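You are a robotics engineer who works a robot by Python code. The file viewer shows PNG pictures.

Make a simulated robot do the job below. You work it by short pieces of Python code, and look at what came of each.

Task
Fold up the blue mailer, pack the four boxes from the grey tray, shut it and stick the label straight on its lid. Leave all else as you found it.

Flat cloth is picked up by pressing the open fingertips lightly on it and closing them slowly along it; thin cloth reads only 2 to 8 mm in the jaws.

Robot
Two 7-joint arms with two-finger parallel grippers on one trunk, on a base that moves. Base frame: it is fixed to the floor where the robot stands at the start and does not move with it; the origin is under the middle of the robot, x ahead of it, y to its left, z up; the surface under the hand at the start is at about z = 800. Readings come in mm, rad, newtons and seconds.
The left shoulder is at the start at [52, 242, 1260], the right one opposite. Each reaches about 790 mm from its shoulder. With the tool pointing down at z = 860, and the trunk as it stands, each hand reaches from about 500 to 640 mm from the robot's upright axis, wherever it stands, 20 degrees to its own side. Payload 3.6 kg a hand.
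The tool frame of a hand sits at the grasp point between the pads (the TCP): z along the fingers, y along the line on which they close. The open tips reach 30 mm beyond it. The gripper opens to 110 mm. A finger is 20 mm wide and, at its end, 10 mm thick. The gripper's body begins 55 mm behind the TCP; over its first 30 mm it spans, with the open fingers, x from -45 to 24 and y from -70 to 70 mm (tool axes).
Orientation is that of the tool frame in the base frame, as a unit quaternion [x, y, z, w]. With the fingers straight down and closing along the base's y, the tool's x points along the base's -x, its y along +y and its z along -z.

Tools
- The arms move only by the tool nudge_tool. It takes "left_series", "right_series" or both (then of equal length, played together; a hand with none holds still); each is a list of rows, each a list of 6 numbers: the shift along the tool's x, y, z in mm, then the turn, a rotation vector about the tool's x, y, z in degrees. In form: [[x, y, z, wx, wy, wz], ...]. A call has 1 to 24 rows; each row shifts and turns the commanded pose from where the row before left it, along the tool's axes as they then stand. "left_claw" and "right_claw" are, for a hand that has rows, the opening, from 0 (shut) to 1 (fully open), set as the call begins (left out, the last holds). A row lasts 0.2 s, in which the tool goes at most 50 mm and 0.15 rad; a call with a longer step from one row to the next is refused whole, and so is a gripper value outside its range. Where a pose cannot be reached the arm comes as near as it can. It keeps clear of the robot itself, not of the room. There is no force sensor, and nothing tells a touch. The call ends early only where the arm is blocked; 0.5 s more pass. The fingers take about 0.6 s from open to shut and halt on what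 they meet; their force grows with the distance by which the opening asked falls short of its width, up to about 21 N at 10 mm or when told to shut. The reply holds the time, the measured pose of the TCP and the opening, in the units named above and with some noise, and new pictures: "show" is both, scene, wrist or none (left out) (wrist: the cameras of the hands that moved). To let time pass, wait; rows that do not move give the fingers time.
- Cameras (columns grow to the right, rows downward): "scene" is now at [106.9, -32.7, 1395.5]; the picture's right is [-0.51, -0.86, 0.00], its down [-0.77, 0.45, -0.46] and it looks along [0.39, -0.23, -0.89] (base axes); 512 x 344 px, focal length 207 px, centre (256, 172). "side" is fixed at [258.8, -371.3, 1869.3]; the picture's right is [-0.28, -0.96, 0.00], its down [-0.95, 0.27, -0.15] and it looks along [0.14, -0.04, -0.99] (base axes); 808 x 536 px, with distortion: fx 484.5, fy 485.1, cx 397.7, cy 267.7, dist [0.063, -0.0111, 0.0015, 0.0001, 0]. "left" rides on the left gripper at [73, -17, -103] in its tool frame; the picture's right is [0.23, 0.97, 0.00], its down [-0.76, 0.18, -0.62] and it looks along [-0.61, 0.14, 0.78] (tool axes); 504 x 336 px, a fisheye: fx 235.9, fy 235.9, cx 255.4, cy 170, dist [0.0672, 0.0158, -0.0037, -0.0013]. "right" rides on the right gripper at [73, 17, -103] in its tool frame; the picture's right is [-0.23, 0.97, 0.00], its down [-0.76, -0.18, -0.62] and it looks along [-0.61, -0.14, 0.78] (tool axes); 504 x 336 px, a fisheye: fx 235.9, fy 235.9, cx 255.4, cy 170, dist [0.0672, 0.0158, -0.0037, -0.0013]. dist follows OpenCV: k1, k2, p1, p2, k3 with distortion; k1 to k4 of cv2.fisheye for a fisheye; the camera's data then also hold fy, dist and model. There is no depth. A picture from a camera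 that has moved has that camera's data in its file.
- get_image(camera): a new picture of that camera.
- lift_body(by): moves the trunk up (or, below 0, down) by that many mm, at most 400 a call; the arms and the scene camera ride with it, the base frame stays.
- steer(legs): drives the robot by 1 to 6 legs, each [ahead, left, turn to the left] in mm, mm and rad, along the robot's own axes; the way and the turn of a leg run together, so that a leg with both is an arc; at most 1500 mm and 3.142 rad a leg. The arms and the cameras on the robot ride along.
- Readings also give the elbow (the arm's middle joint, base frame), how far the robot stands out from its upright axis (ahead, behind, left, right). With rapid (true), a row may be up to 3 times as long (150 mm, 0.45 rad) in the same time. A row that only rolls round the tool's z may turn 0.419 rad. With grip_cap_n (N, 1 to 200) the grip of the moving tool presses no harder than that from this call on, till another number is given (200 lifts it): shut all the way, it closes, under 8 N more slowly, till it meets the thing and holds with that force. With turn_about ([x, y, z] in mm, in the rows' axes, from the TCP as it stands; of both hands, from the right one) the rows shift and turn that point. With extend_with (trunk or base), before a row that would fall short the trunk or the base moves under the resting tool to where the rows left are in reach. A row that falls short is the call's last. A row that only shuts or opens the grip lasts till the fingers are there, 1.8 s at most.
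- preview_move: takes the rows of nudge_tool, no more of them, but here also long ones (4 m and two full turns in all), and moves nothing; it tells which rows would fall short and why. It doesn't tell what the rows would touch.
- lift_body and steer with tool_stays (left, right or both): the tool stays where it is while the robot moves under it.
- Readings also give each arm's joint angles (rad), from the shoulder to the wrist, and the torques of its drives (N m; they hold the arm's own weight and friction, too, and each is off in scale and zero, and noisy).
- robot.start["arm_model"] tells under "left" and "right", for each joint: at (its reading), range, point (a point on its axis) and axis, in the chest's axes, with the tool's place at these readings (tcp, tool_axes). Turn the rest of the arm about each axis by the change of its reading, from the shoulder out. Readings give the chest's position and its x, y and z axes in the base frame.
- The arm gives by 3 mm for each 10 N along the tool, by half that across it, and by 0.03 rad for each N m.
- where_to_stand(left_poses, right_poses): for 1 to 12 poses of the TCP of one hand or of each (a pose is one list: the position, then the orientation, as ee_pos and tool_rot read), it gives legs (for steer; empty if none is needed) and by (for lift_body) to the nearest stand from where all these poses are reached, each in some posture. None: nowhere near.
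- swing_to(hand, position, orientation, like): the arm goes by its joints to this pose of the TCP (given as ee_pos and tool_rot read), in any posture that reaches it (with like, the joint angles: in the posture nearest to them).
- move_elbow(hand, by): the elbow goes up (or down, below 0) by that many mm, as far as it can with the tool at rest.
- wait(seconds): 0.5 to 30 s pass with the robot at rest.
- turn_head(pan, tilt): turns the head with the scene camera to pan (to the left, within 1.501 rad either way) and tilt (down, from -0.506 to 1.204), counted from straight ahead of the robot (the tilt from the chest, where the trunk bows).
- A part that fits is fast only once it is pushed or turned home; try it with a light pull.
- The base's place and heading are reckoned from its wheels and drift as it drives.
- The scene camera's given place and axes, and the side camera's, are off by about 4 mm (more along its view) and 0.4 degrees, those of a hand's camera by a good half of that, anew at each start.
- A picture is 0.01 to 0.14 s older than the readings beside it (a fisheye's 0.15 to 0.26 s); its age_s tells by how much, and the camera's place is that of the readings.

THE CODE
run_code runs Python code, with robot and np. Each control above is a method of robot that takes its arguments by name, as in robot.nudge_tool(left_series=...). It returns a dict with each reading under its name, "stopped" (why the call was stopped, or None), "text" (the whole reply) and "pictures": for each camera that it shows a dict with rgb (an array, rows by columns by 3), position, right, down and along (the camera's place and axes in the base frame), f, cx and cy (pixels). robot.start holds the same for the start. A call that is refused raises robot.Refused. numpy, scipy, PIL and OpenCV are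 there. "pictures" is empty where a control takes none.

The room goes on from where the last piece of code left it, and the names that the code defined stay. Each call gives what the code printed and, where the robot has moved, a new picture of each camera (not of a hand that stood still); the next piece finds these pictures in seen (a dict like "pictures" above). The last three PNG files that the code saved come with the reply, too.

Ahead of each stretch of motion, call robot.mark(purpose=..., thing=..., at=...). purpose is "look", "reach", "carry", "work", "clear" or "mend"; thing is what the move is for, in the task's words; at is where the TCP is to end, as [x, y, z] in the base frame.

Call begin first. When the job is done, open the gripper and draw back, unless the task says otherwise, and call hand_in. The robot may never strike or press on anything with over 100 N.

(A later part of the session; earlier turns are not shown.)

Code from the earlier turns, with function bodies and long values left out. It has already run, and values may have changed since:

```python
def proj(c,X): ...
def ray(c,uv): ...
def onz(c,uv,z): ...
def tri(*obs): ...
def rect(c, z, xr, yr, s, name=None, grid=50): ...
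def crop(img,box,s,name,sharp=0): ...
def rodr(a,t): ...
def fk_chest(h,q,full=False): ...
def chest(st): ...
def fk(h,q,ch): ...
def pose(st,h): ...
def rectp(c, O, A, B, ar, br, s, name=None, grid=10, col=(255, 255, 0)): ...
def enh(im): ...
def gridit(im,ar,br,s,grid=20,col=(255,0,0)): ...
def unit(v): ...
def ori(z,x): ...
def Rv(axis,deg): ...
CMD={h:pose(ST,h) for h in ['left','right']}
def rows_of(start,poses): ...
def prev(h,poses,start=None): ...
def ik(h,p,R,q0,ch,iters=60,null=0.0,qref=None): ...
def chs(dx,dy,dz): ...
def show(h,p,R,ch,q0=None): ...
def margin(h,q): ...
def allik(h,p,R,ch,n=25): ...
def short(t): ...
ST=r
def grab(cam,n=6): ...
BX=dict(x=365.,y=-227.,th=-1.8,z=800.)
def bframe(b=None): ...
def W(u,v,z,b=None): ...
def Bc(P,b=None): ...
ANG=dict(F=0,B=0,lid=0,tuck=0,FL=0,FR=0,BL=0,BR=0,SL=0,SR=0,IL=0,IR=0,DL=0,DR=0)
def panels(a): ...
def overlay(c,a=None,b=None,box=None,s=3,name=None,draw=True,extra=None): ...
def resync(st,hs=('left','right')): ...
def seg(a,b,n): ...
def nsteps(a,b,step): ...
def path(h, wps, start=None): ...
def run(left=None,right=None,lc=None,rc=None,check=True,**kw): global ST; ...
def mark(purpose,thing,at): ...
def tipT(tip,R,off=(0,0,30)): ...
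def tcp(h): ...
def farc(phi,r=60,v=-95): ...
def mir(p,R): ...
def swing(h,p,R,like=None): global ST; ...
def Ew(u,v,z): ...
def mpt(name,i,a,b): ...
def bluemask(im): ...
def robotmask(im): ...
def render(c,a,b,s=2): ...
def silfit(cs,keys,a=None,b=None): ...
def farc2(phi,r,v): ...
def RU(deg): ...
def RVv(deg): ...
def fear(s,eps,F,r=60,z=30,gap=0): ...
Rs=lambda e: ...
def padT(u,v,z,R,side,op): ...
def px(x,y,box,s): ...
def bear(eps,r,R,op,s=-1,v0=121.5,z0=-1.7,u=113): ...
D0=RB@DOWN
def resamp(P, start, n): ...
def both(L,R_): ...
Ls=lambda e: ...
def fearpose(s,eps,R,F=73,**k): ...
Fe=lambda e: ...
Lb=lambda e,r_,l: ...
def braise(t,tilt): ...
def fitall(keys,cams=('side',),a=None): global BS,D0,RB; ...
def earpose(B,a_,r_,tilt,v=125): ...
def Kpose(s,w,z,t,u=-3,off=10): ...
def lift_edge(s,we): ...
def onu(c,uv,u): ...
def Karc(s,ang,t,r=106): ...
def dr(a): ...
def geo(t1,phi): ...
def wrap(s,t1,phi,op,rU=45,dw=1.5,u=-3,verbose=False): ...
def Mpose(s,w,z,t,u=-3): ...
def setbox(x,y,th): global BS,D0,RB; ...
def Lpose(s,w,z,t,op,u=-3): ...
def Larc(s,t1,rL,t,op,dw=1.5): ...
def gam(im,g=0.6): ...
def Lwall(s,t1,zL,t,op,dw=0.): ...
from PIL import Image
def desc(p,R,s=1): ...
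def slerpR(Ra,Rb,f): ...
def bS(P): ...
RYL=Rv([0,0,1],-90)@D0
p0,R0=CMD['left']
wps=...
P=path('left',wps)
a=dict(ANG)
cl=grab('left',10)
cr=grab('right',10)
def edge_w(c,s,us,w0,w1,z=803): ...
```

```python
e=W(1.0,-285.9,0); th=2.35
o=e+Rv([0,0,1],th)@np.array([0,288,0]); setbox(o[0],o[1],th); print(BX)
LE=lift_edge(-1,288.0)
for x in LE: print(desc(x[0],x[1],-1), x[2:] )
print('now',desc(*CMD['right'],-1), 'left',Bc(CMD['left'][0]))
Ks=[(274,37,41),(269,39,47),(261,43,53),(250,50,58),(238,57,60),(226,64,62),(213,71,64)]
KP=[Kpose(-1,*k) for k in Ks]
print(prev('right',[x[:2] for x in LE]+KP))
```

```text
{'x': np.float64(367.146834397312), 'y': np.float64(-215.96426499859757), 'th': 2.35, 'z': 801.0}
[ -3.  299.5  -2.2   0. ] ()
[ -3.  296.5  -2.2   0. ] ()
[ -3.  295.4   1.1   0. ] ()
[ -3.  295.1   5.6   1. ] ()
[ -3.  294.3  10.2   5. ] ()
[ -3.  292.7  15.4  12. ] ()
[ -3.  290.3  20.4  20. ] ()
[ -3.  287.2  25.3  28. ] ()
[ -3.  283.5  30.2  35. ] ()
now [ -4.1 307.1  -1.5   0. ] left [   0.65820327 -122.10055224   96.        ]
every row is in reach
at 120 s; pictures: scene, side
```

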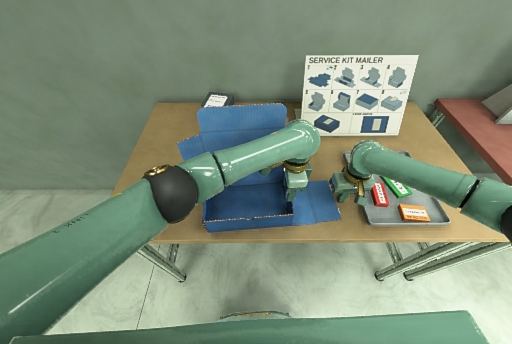

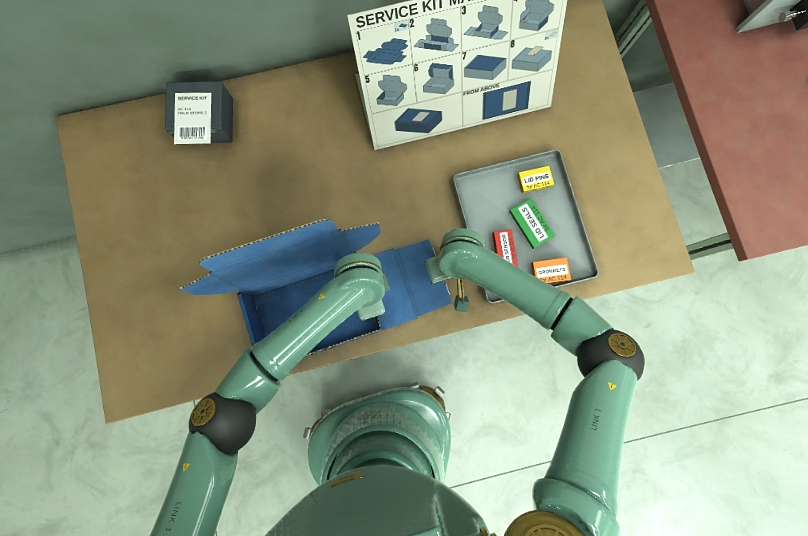

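```python
mark('work','right side flap of the blue mailer (lift its edge)',LE[-1][0])
run(right=[x[:2] for x in LE])
cr=grab('right',8)
Image.fromarray(np.clip(gam(cr['rgb'],0.7),0,255).astype(np.uint8)).resize((1260,840),Image.LANCZOS).save('a.png')
cc=grab('scene',8); crop(gam(cc['rgb'],0.7),(270,140,400,240),8,'b.png')
```

```text
right box [  -3.5 -303.5   55. ] err [-0.4 -2.9  0.3] [-0.1  0.1 -0. ] w 0.0 q [ 0.78  0.89 -0.99  1.31  2.14 -1.4   0.47]
at 122 s; pictures: scene, right, side, a.png, b.png
```

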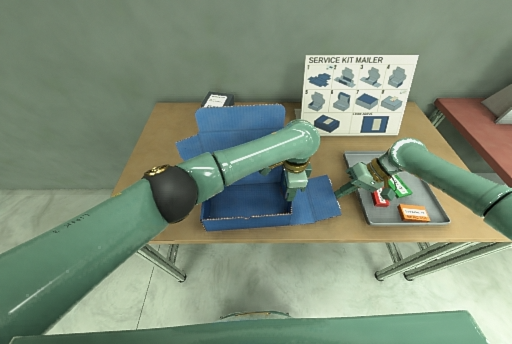

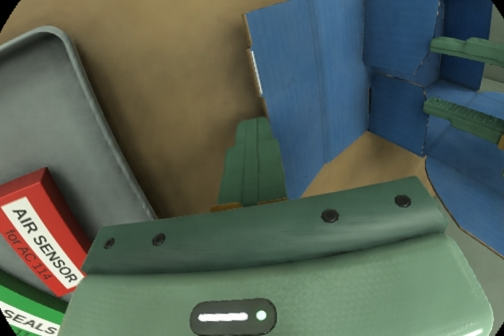

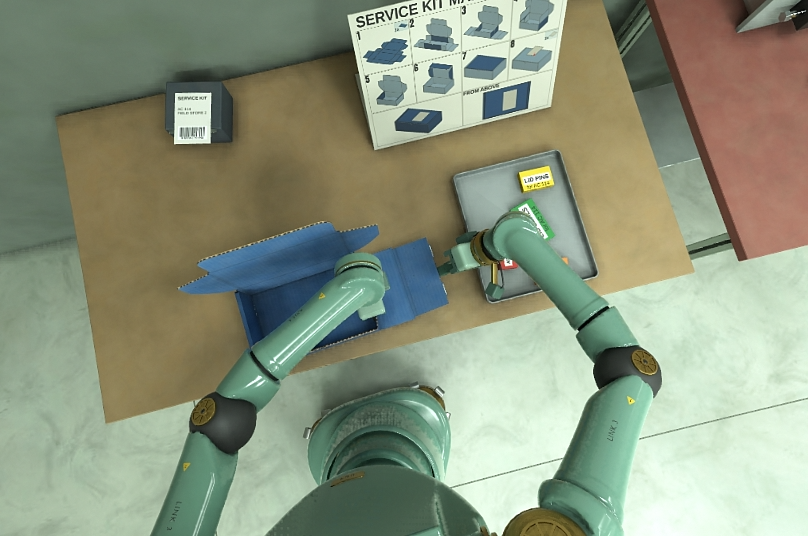

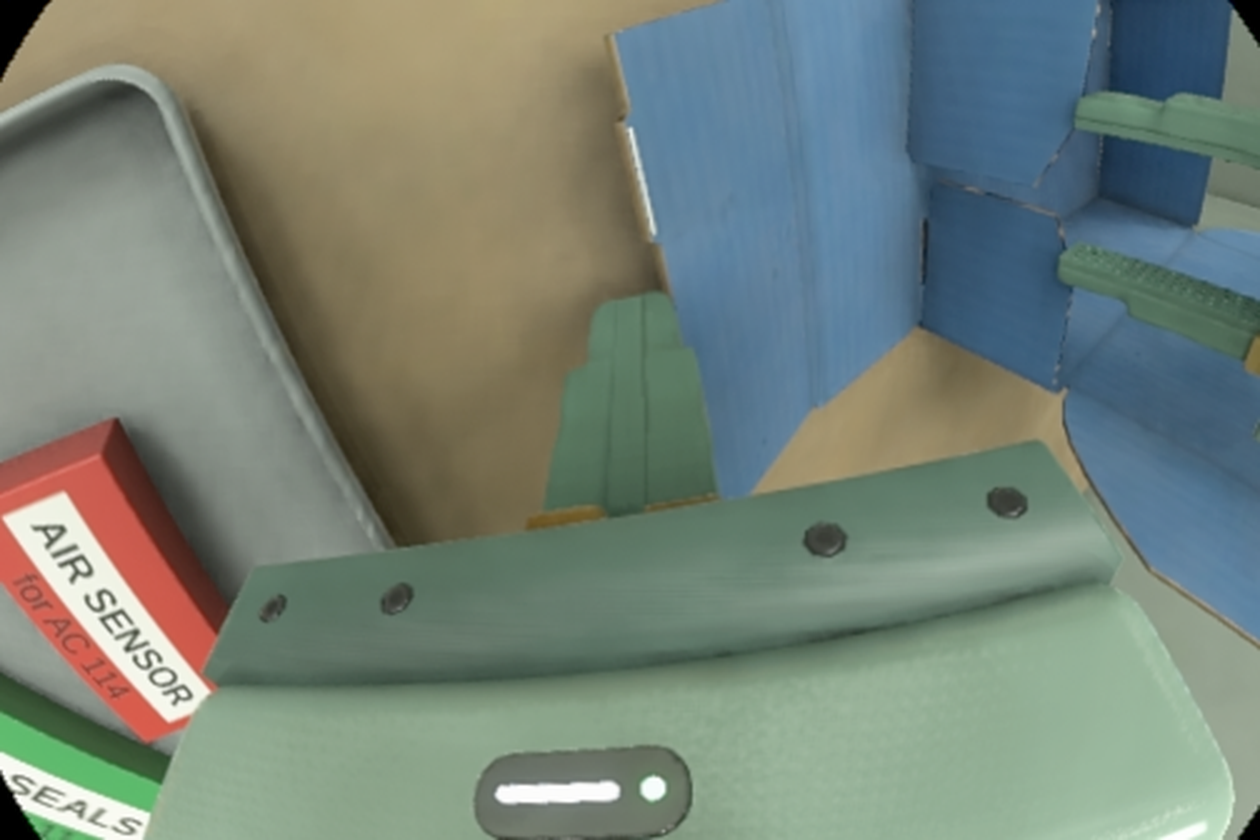

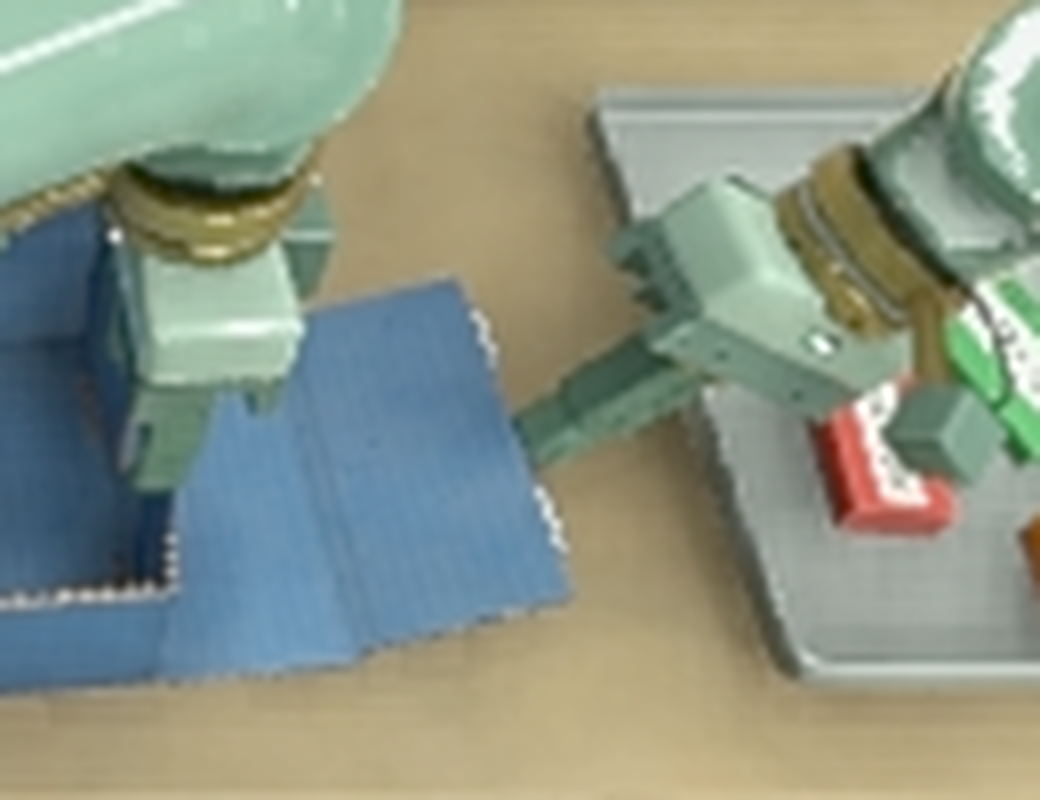

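```python
Ks=[(270,37,41),(264.5,39,47),(256,43,53),(245,50,58),(233,57,60),(221,64,62),(208,71,64)]
KP=[Kpose(-1,*k) for k in Ks]
LP=[Lpose(-1,218,24,67,58),Lpose(-1,208,20,70,58)]
for x in KP[-1:]+LP: print(desc(*x,-1))
print(prev('right',KP+LP))
mark('work','right side wall of the blue mailer (raise)',LP[-1][0])
run(right=KP)
run(right=LP,rc=58/110)
cr=grab('right',8)
Image.fromarray(np.clip(gam(cr['rgb'],0.7),0,255).astype(np.uint8)).resize((1260,840),Image.LANCZOS).save('a.png')
cc=grab('scene',8); crop(gam(cc['rgb'],0.7),(270,140,400,240),8,'b.png')
cl=grab('left',8)
Image.fromarray(np.clip(gam(cl['rgb'],0.6),0,255).astype(np.uint8)).resize((1260,840),Image.LANCZOS).save('c.png')
```

```text
[ -3.  212.4  62.   64. ]
[ -3.  206.7  50.7  67. ]
[ -3.  198.1  47.3  70. ]
every row is in reach
right box [  -2.2 -239.4   75.8] err [ 0.8 -0.1  0.6] [-0.1 -0.1 -0.4] w 0.0 q [ 0.65  0.75 -0.83  1.14  2.59 -1.51  0.22]
right box [  -2.6 -227.1   58.7] err [ 0.5 -0.8  1.2] [ 0.4 -0.2 -0. ] w 58.2 q [ 0.63  0.64 -0.76  0.97  2.66 -1.63  0.16]
at 125 s; pictures: scene, right, side, a.png, b.png, c.png
```

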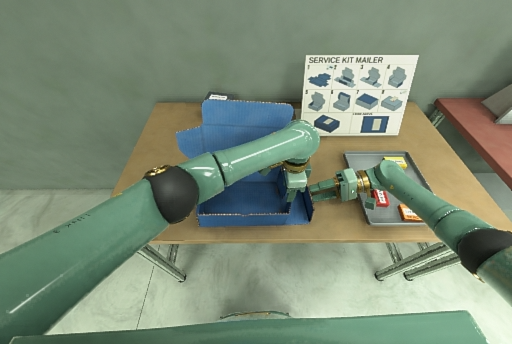

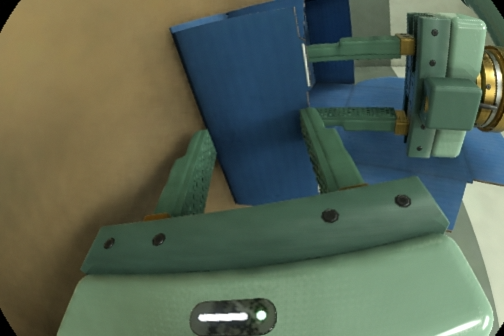

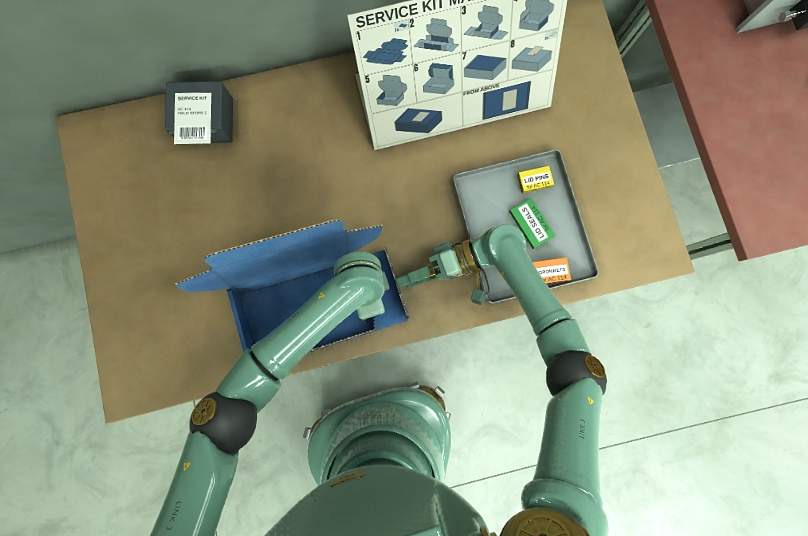

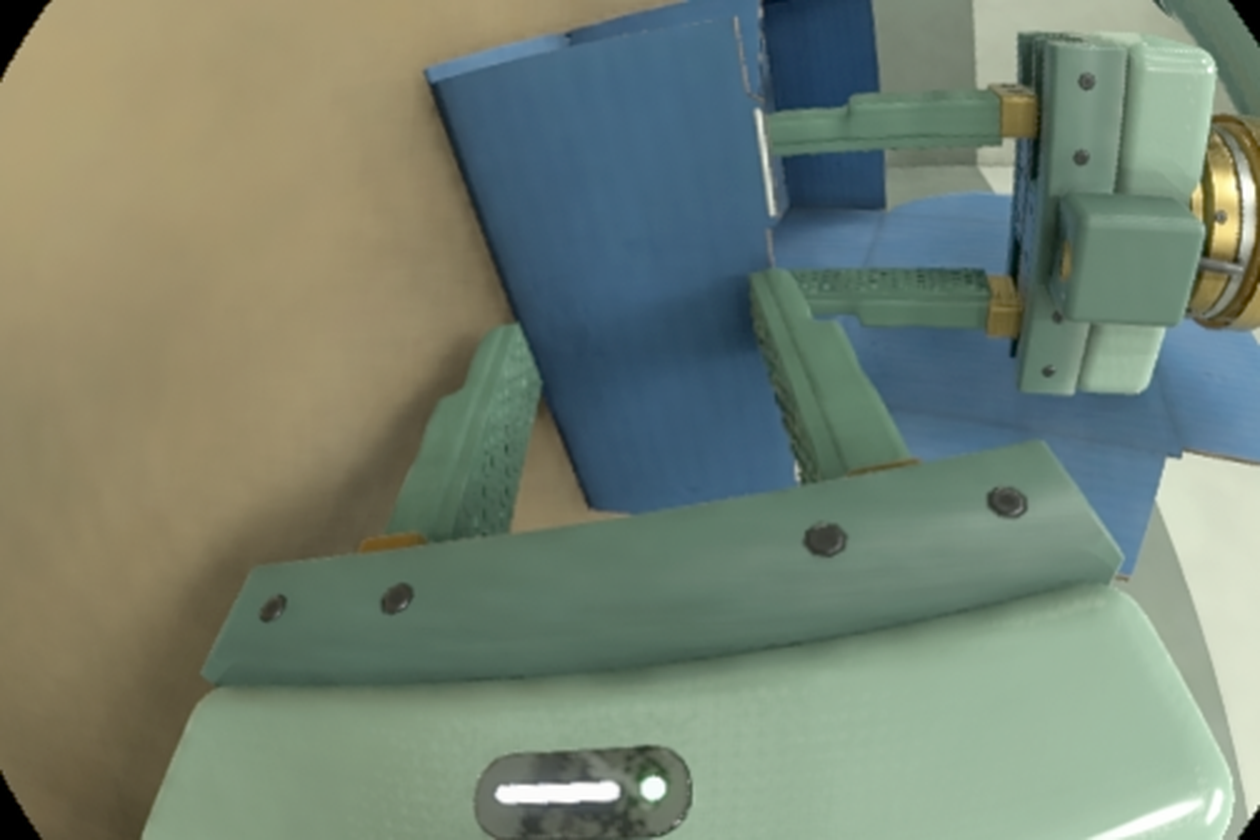

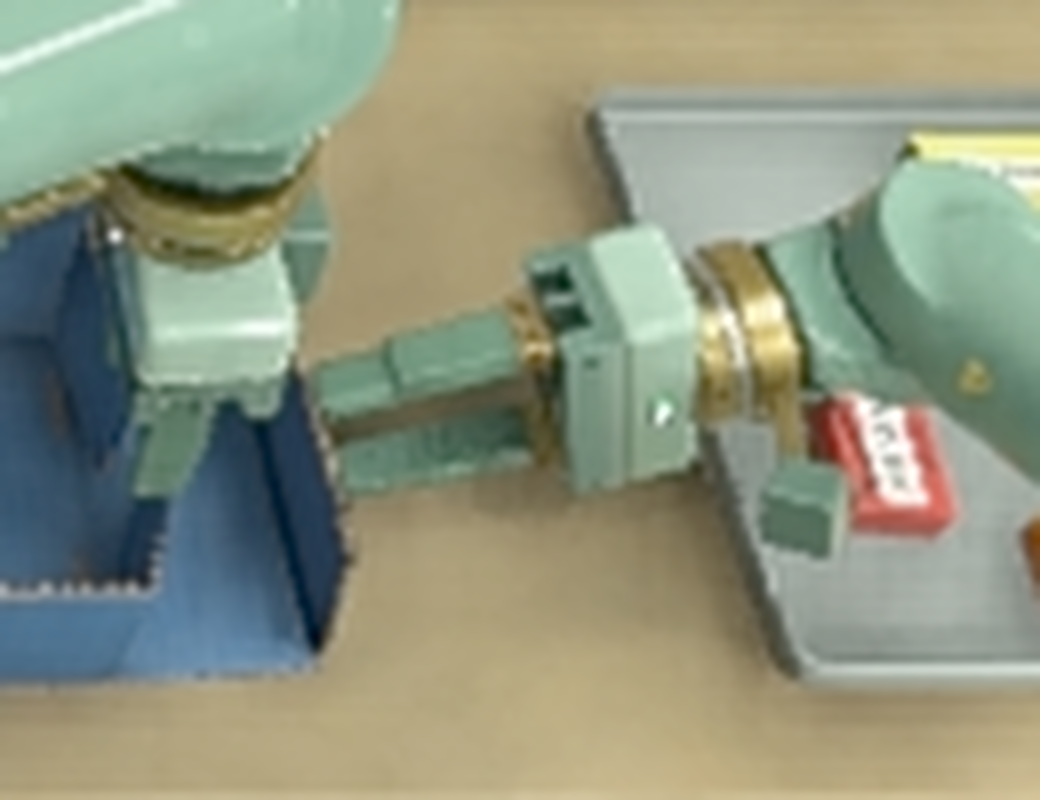

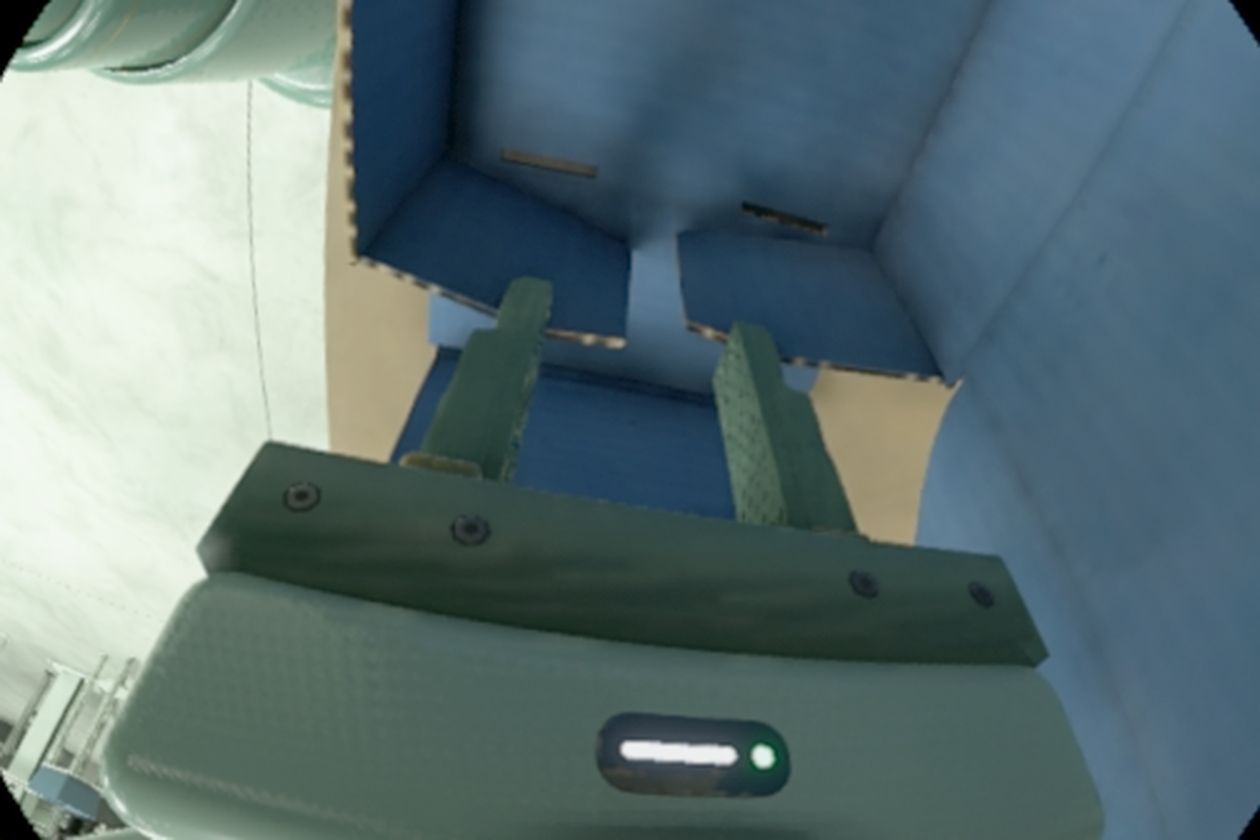

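```python
cs=grab('side',14); cc=grab('scene',14); cr=grab('right',14); cl=grab('left',14)
print(Bc(ST['left_ee_pos']), Bc(CMD['left'][0]), Bc(ST['right_ee_pos']))
a=dict(ANG); a.update(SR=10,IR=85,FR=78,BR=80)
overlay(cs,a=a,box=(165,205,445,385),s=5,name='a.png')
overlay(cr,a=a,box=(120,0,504,250),s=4,name='b.png')
overlay(cc,a=a,box=(180,160,350,245),s=8,name='c.png')
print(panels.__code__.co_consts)
```

```text
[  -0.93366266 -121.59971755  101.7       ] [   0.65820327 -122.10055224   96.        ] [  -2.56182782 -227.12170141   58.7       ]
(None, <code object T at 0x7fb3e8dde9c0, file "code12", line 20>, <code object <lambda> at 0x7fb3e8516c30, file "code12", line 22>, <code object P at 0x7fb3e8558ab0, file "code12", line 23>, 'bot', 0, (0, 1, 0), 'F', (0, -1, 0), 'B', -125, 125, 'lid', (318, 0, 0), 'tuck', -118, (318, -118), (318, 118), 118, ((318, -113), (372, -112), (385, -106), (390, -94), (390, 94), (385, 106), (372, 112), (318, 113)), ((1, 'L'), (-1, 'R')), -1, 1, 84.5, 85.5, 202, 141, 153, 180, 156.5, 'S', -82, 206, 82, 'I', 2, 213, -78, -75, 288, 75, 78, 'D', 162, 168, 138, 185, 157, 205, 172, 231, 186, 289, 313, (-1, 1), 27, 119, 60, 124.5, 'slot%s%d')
at 125 s; pictures: a.png, b.png, c.png
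```

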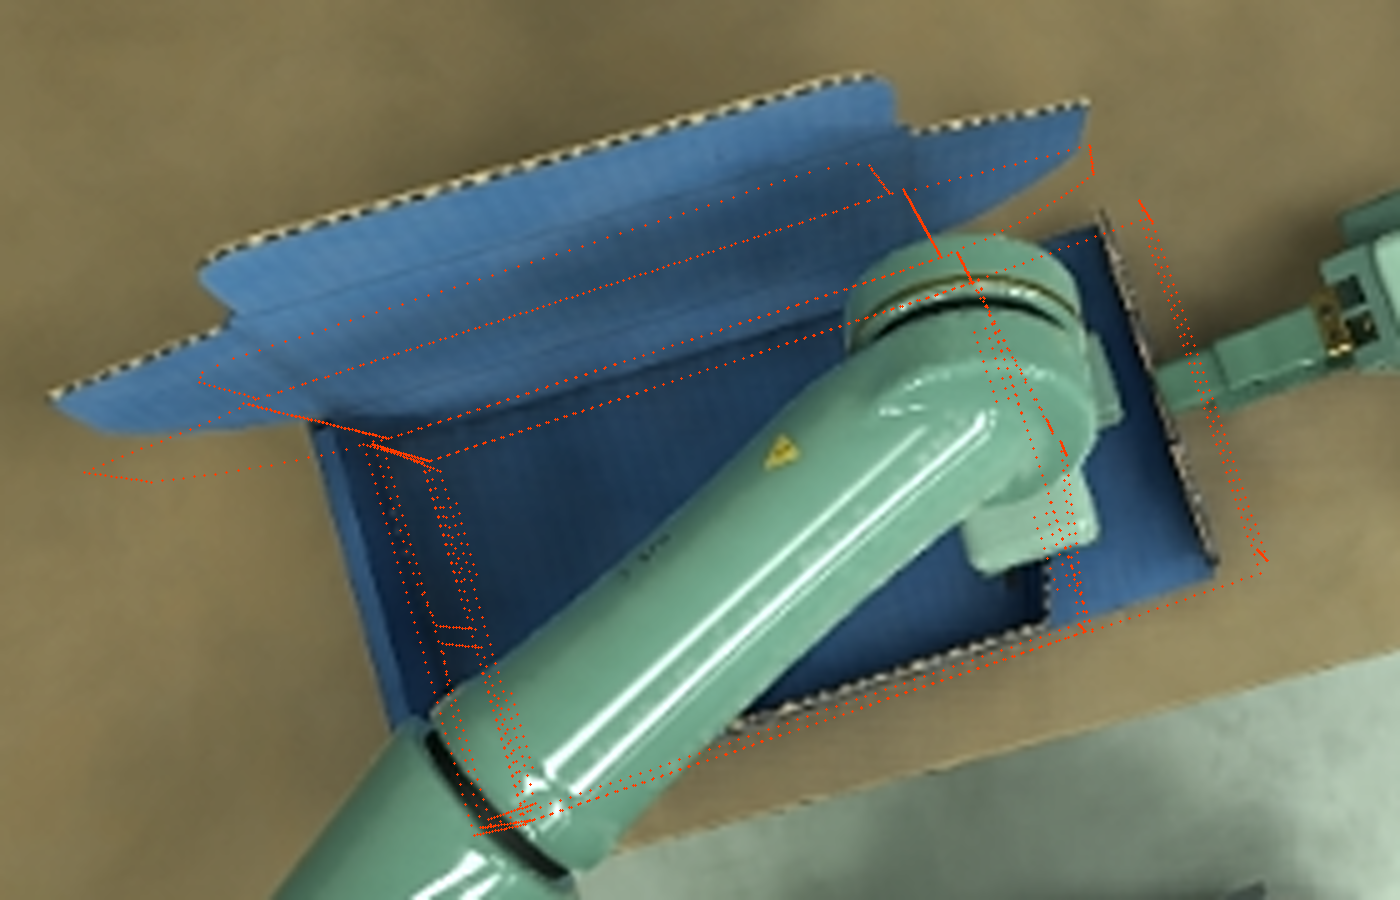

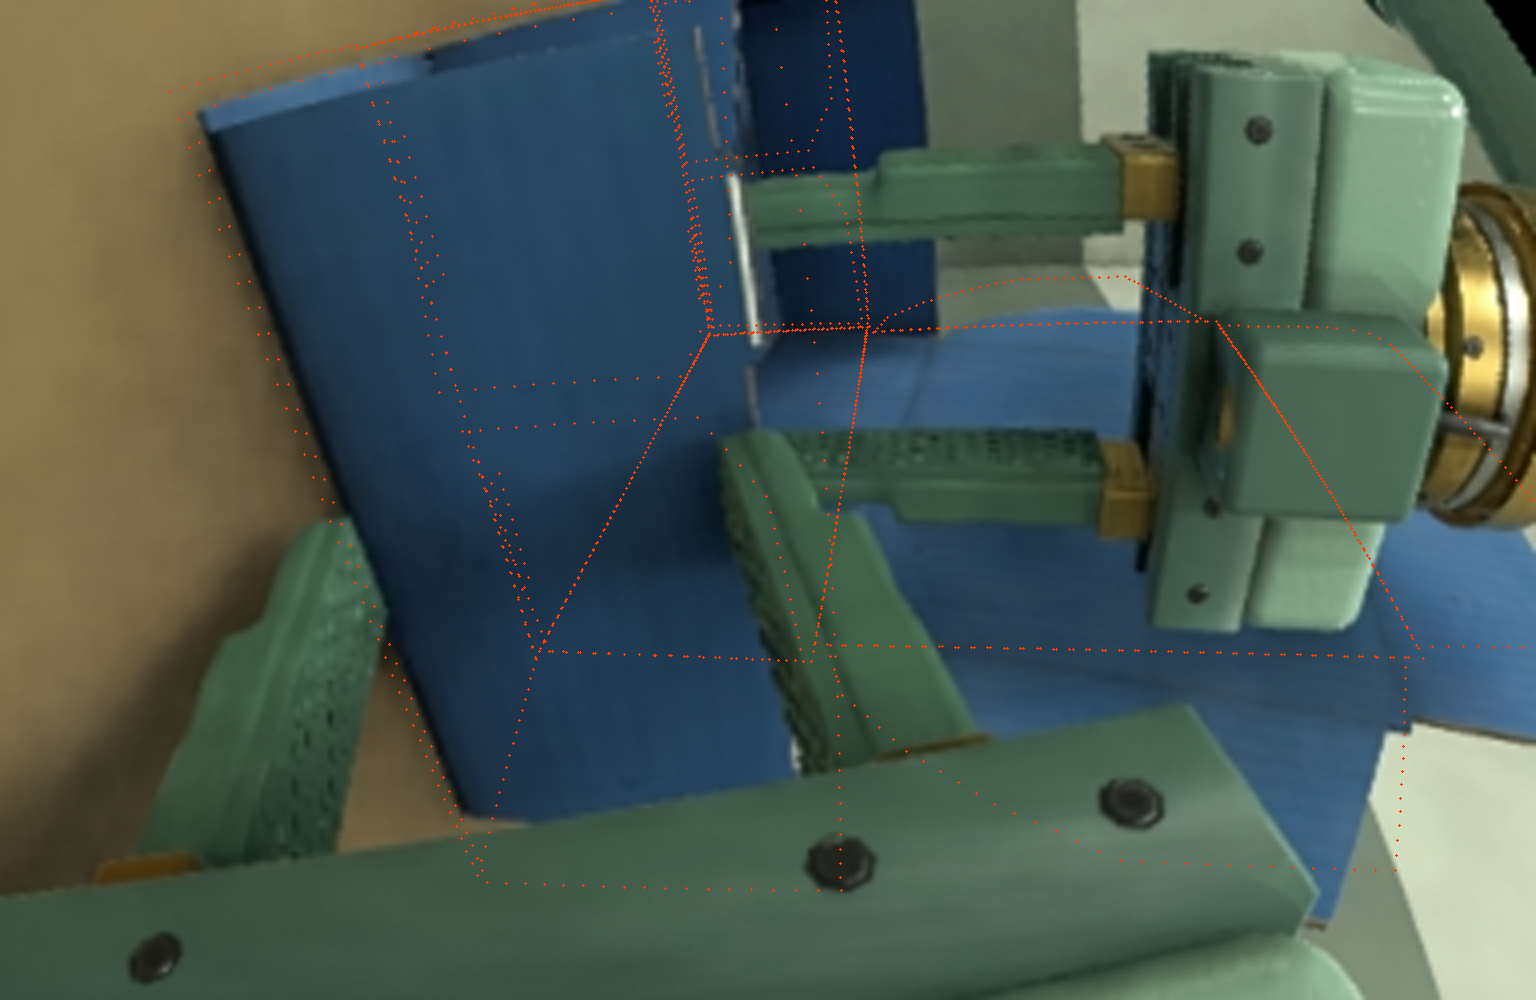

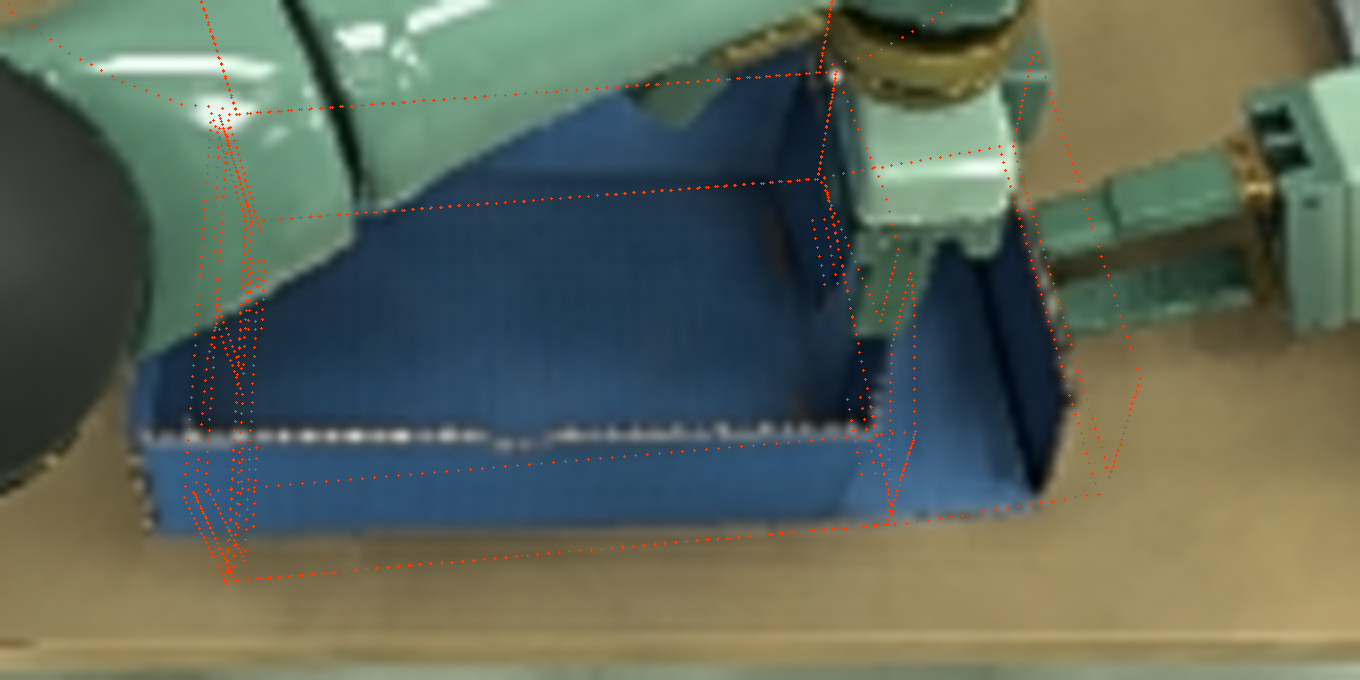

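```python
bS_=(165,205,445,385); bR_=(120,0,504,250); bC_=(180,160,350,245)
def T(*obs):
    r=tri(*obs)
    return r
def Sx(x,y): return (cs,px(x,y,bS_,5))
def Rx(x,y): return (cr,px(x,y,bR_,4))
def Cx(x,y): return (cc,px(x,y,bC_,8))
def pr(nm,*obs):
    r=tri(*obs)
    P=r[0] if isinstance(r,tuple) else r
    print(nm,np.round(Bc(P),1), np.round(r[1],1) if isinstance(r,tuple) else '')
pr('outer top front',Rx(200,112),Sx(1215,578),Cx(1040,495))
pr('crease front',Rx(428,58),Cx(838,520))
pr('front wall top right',Cx(872,428),Sx(1047,622))
pr('inner edge front',Rx(690,20),Sx(1215,560))
pr('tab front end',Rx(733,175),Sx(1200,515))
crop(gam(cc['rgb'],0.7),(165,85,325,240),7,'a.png')
crop(gam(cs['rgb'],0.7),(360,235,430,340),10,'b.png')
```

```text
outer top front [ -77.3 -186.1    3. ] [0.8 0.3 1.1]
crease front [ -77.2 -105.7    3.4] [2.1 2.1]
front wall top right [ -74.6 -112.3   70.6] [0.8 0.8]
inner edge front [ -73.2 -185.8   81. ] [0.3 0.3]
tab front end [ -53.2 -185.9   83.3] [1.2 1.2]
at 125 s; pictures: a.png, b.png
```

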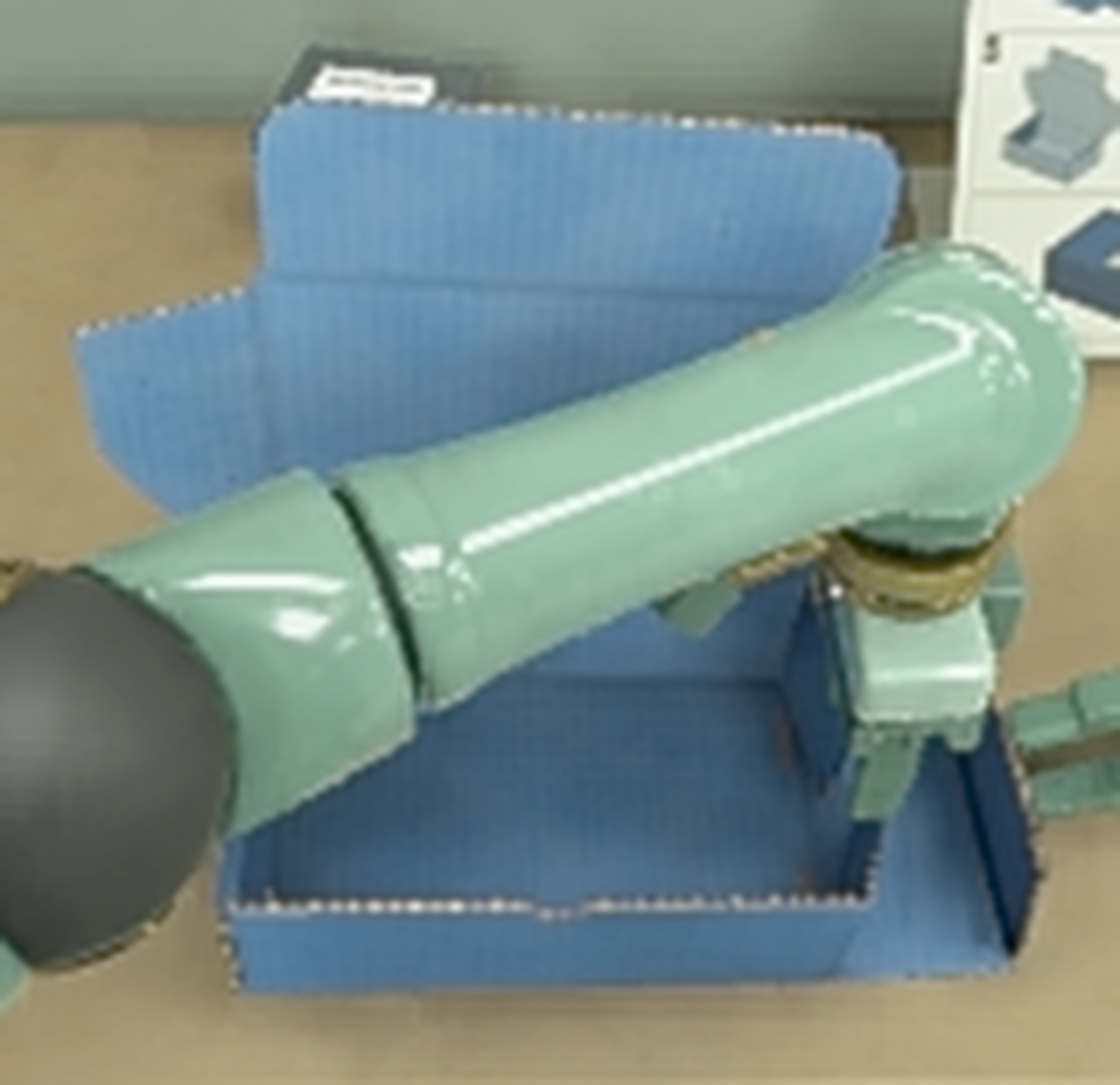

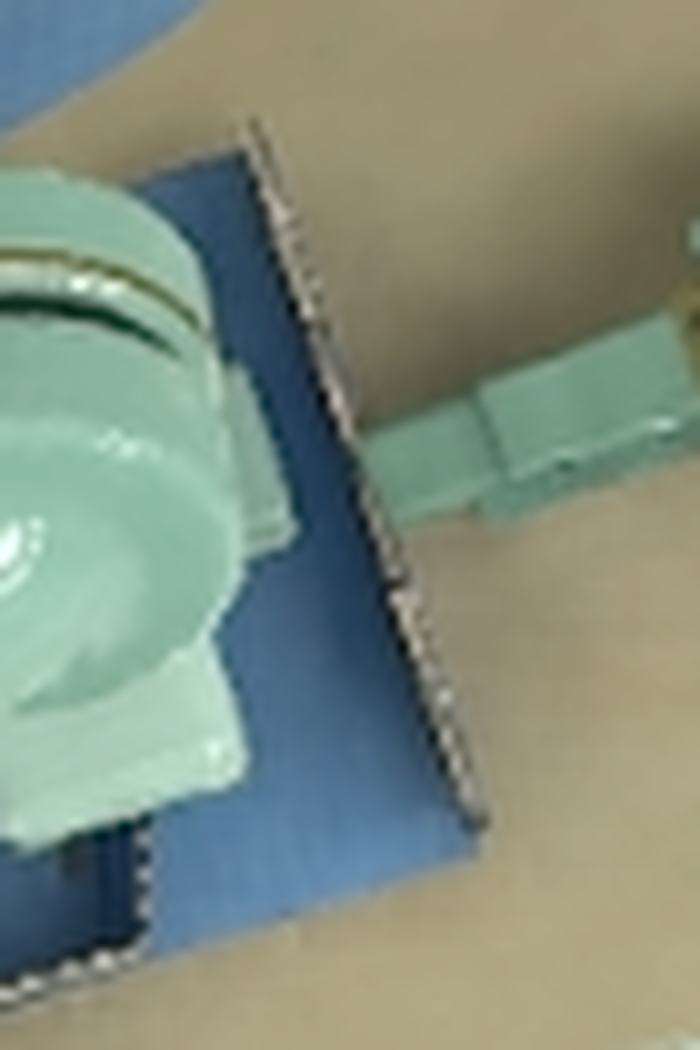

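```python
pe=tipT(W(1.5,-96,70.3),RYL)
mark('mend','right ears of the blue mailer (draw in again)',pe)
run(left=path('left',[(tipT(W(1.0,-118,70.0),RYL),RYL,4),(tipT(W(1.5,-108,70.8),RYL),RYL,5),(pe,RYL,6)]))
cs=grab('side',12); cc=grab('scene',12); cr=grab('right',12); cl=grab('left',10)
crop(gam(cl['rgb'],0.55),(130,30,400,200),5,'c.png')
crop(gam(cr['rgb'],0.7),(120,0,504,250),4,'b.png')
crop(gam(cc['rgb'],0.7),(180,160,350,245),8,'a.png')
```

```text
left box [  1.  -98.  102.9] err [-0.4 -2.   2.6] [-0.3 -0.2 -0.2] w 47.1 q [ 1.12 -0.17 -1.33  1.04  1.56 -1.89  0.21]
at 127 s; pictures: scene, left, side, c.png, b.png, a.png
```

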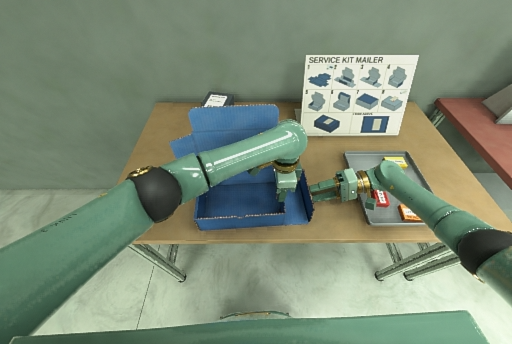

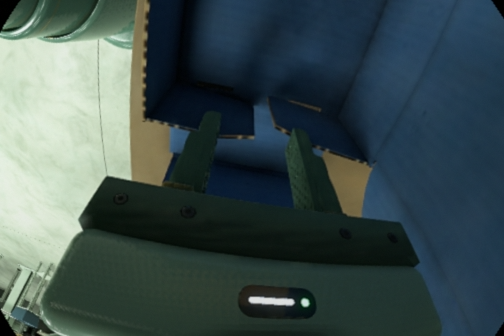

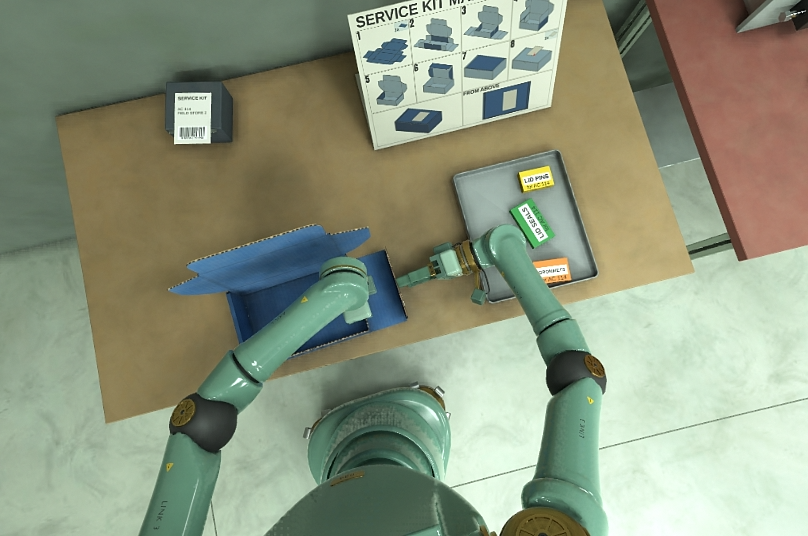

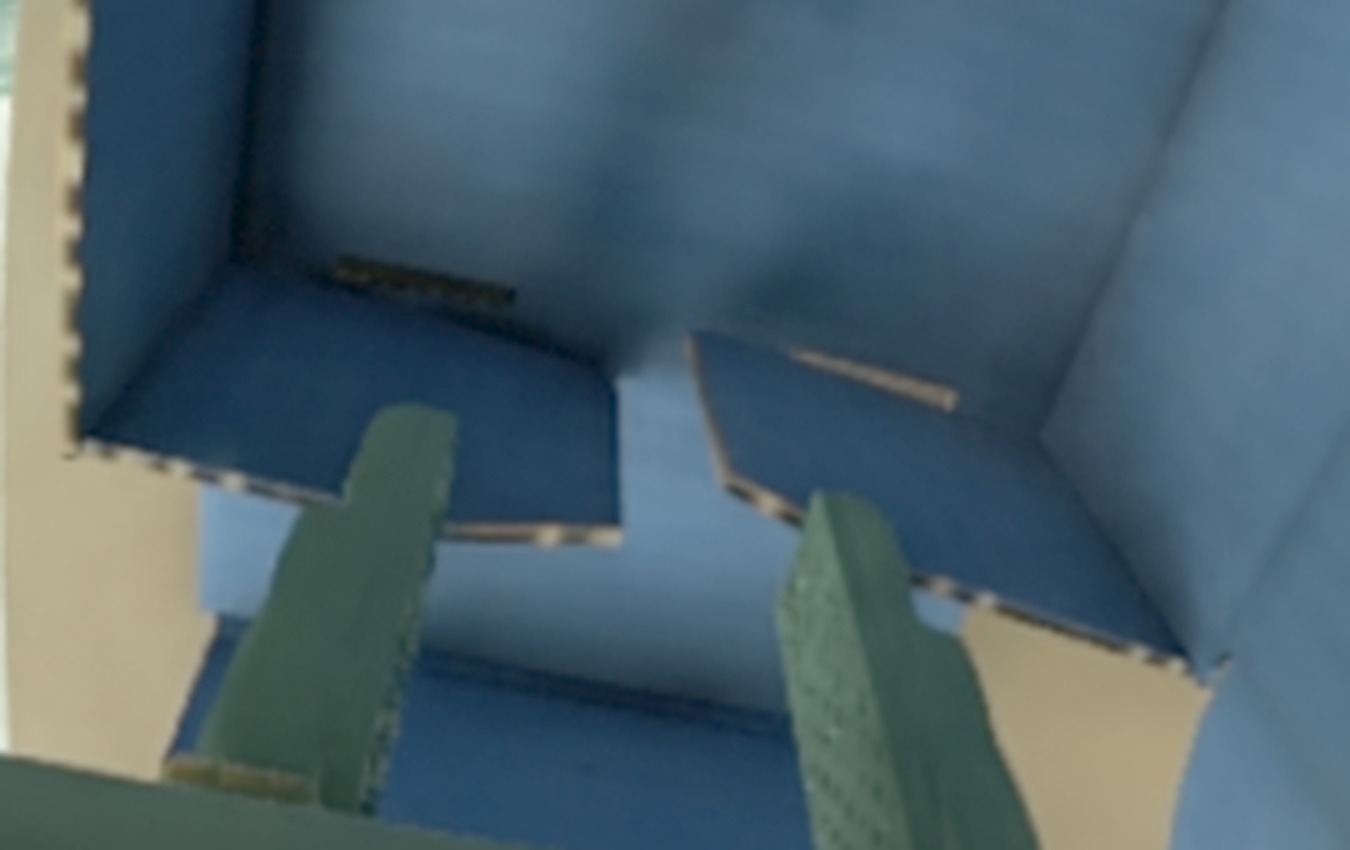

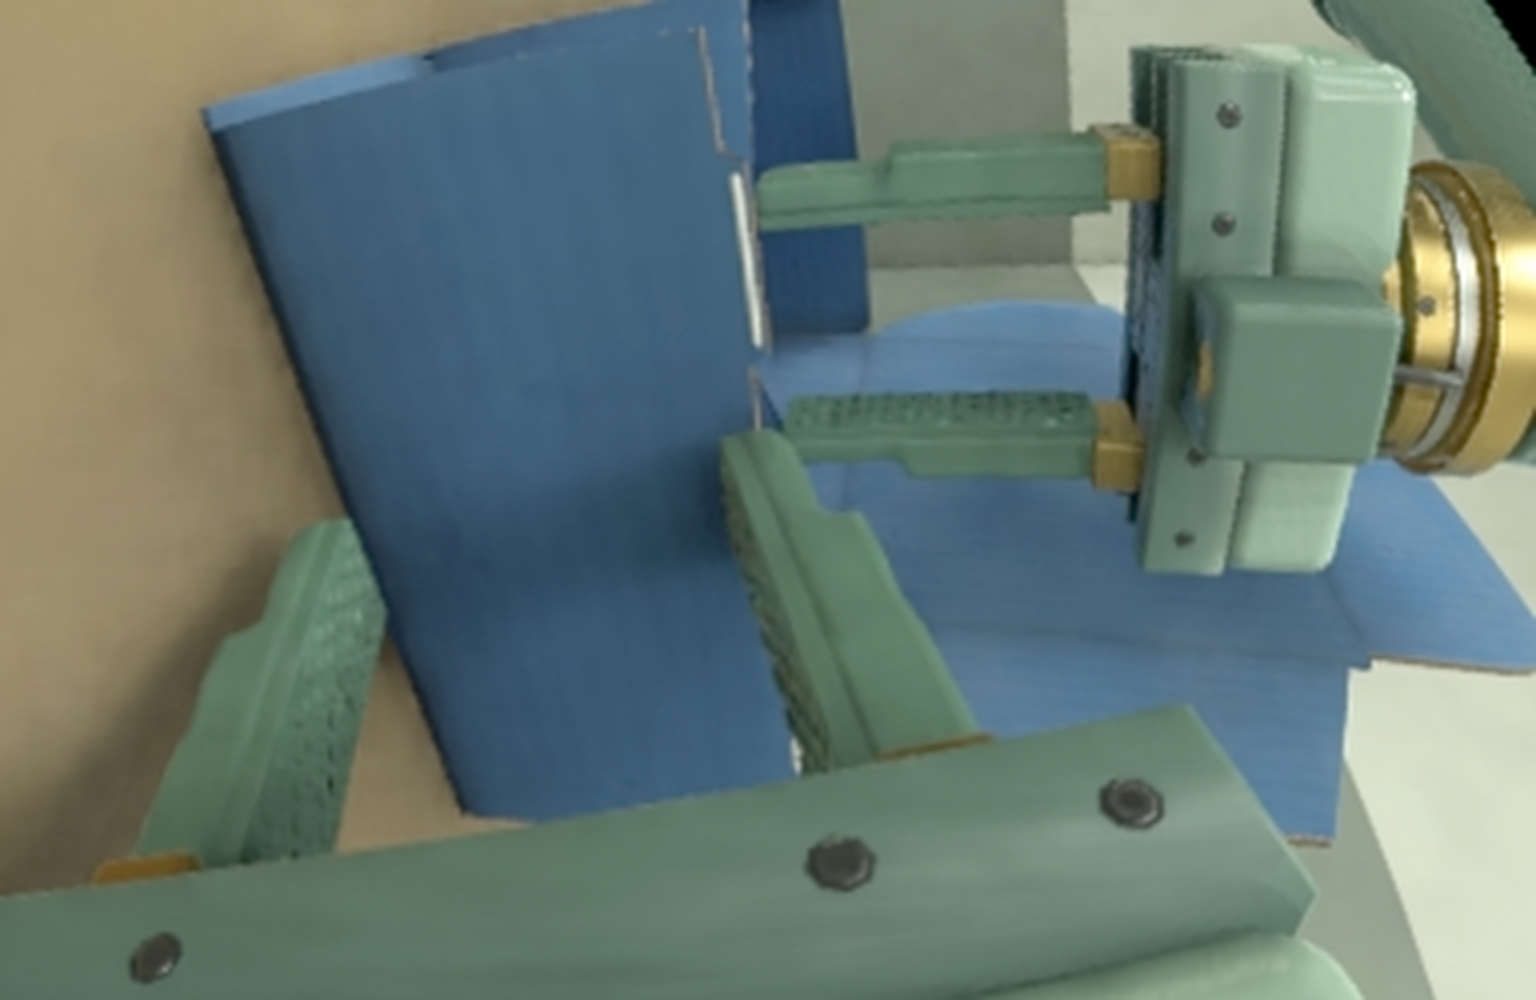

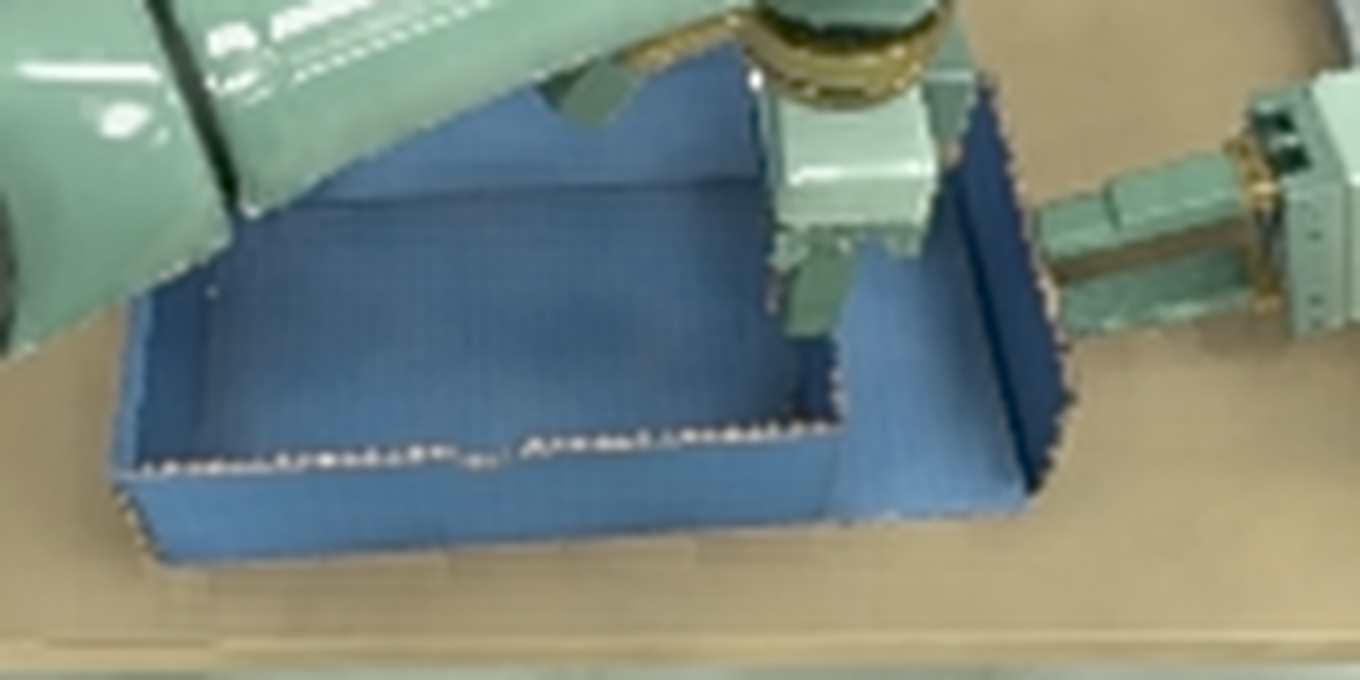

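```python
pr('outer top front',Rx(203,108),Cx(1030,503))
print('outer top front on z',np.round(Bc(onz(cr,px(203,112,bR_,4),802)),1),'outer top back',np.round(Bc(onz(cr,px(466,815,bR_,4),802)),1))
p=W(3.5,23.0,0); old=dict(BX); setbox(p[0],p[1],1.3)
a=dict(ANG); a.update(SR=0,IR=90,FR=85,BR=95,F=91,B=89,lid=-1); ANG.update(a)
overlay(cs,a=a,box=(165,205,445,385),s=5,name='a.png')
overlay(cr,a=a,box=(120,0,504,250),s=4,name='b.png')
overlay(cc,a=a,box=(180,160,350,245),s=8,name='c.png')
print(BX)
```

```text
outer top front [ -78.1 -182.3    0. ] [0.5 0.5]
outer top front on z [ -77.9 -184.2    1. ] outer top back [  85.2 -185.5    1. ]
{'x': np.float64(369.70080488190484), 'y': np.float64(-192.84009507265583), 'th': 1.3, 'z': 801.0}
at 127 s; pictures: a.png, b.png, c.png
```

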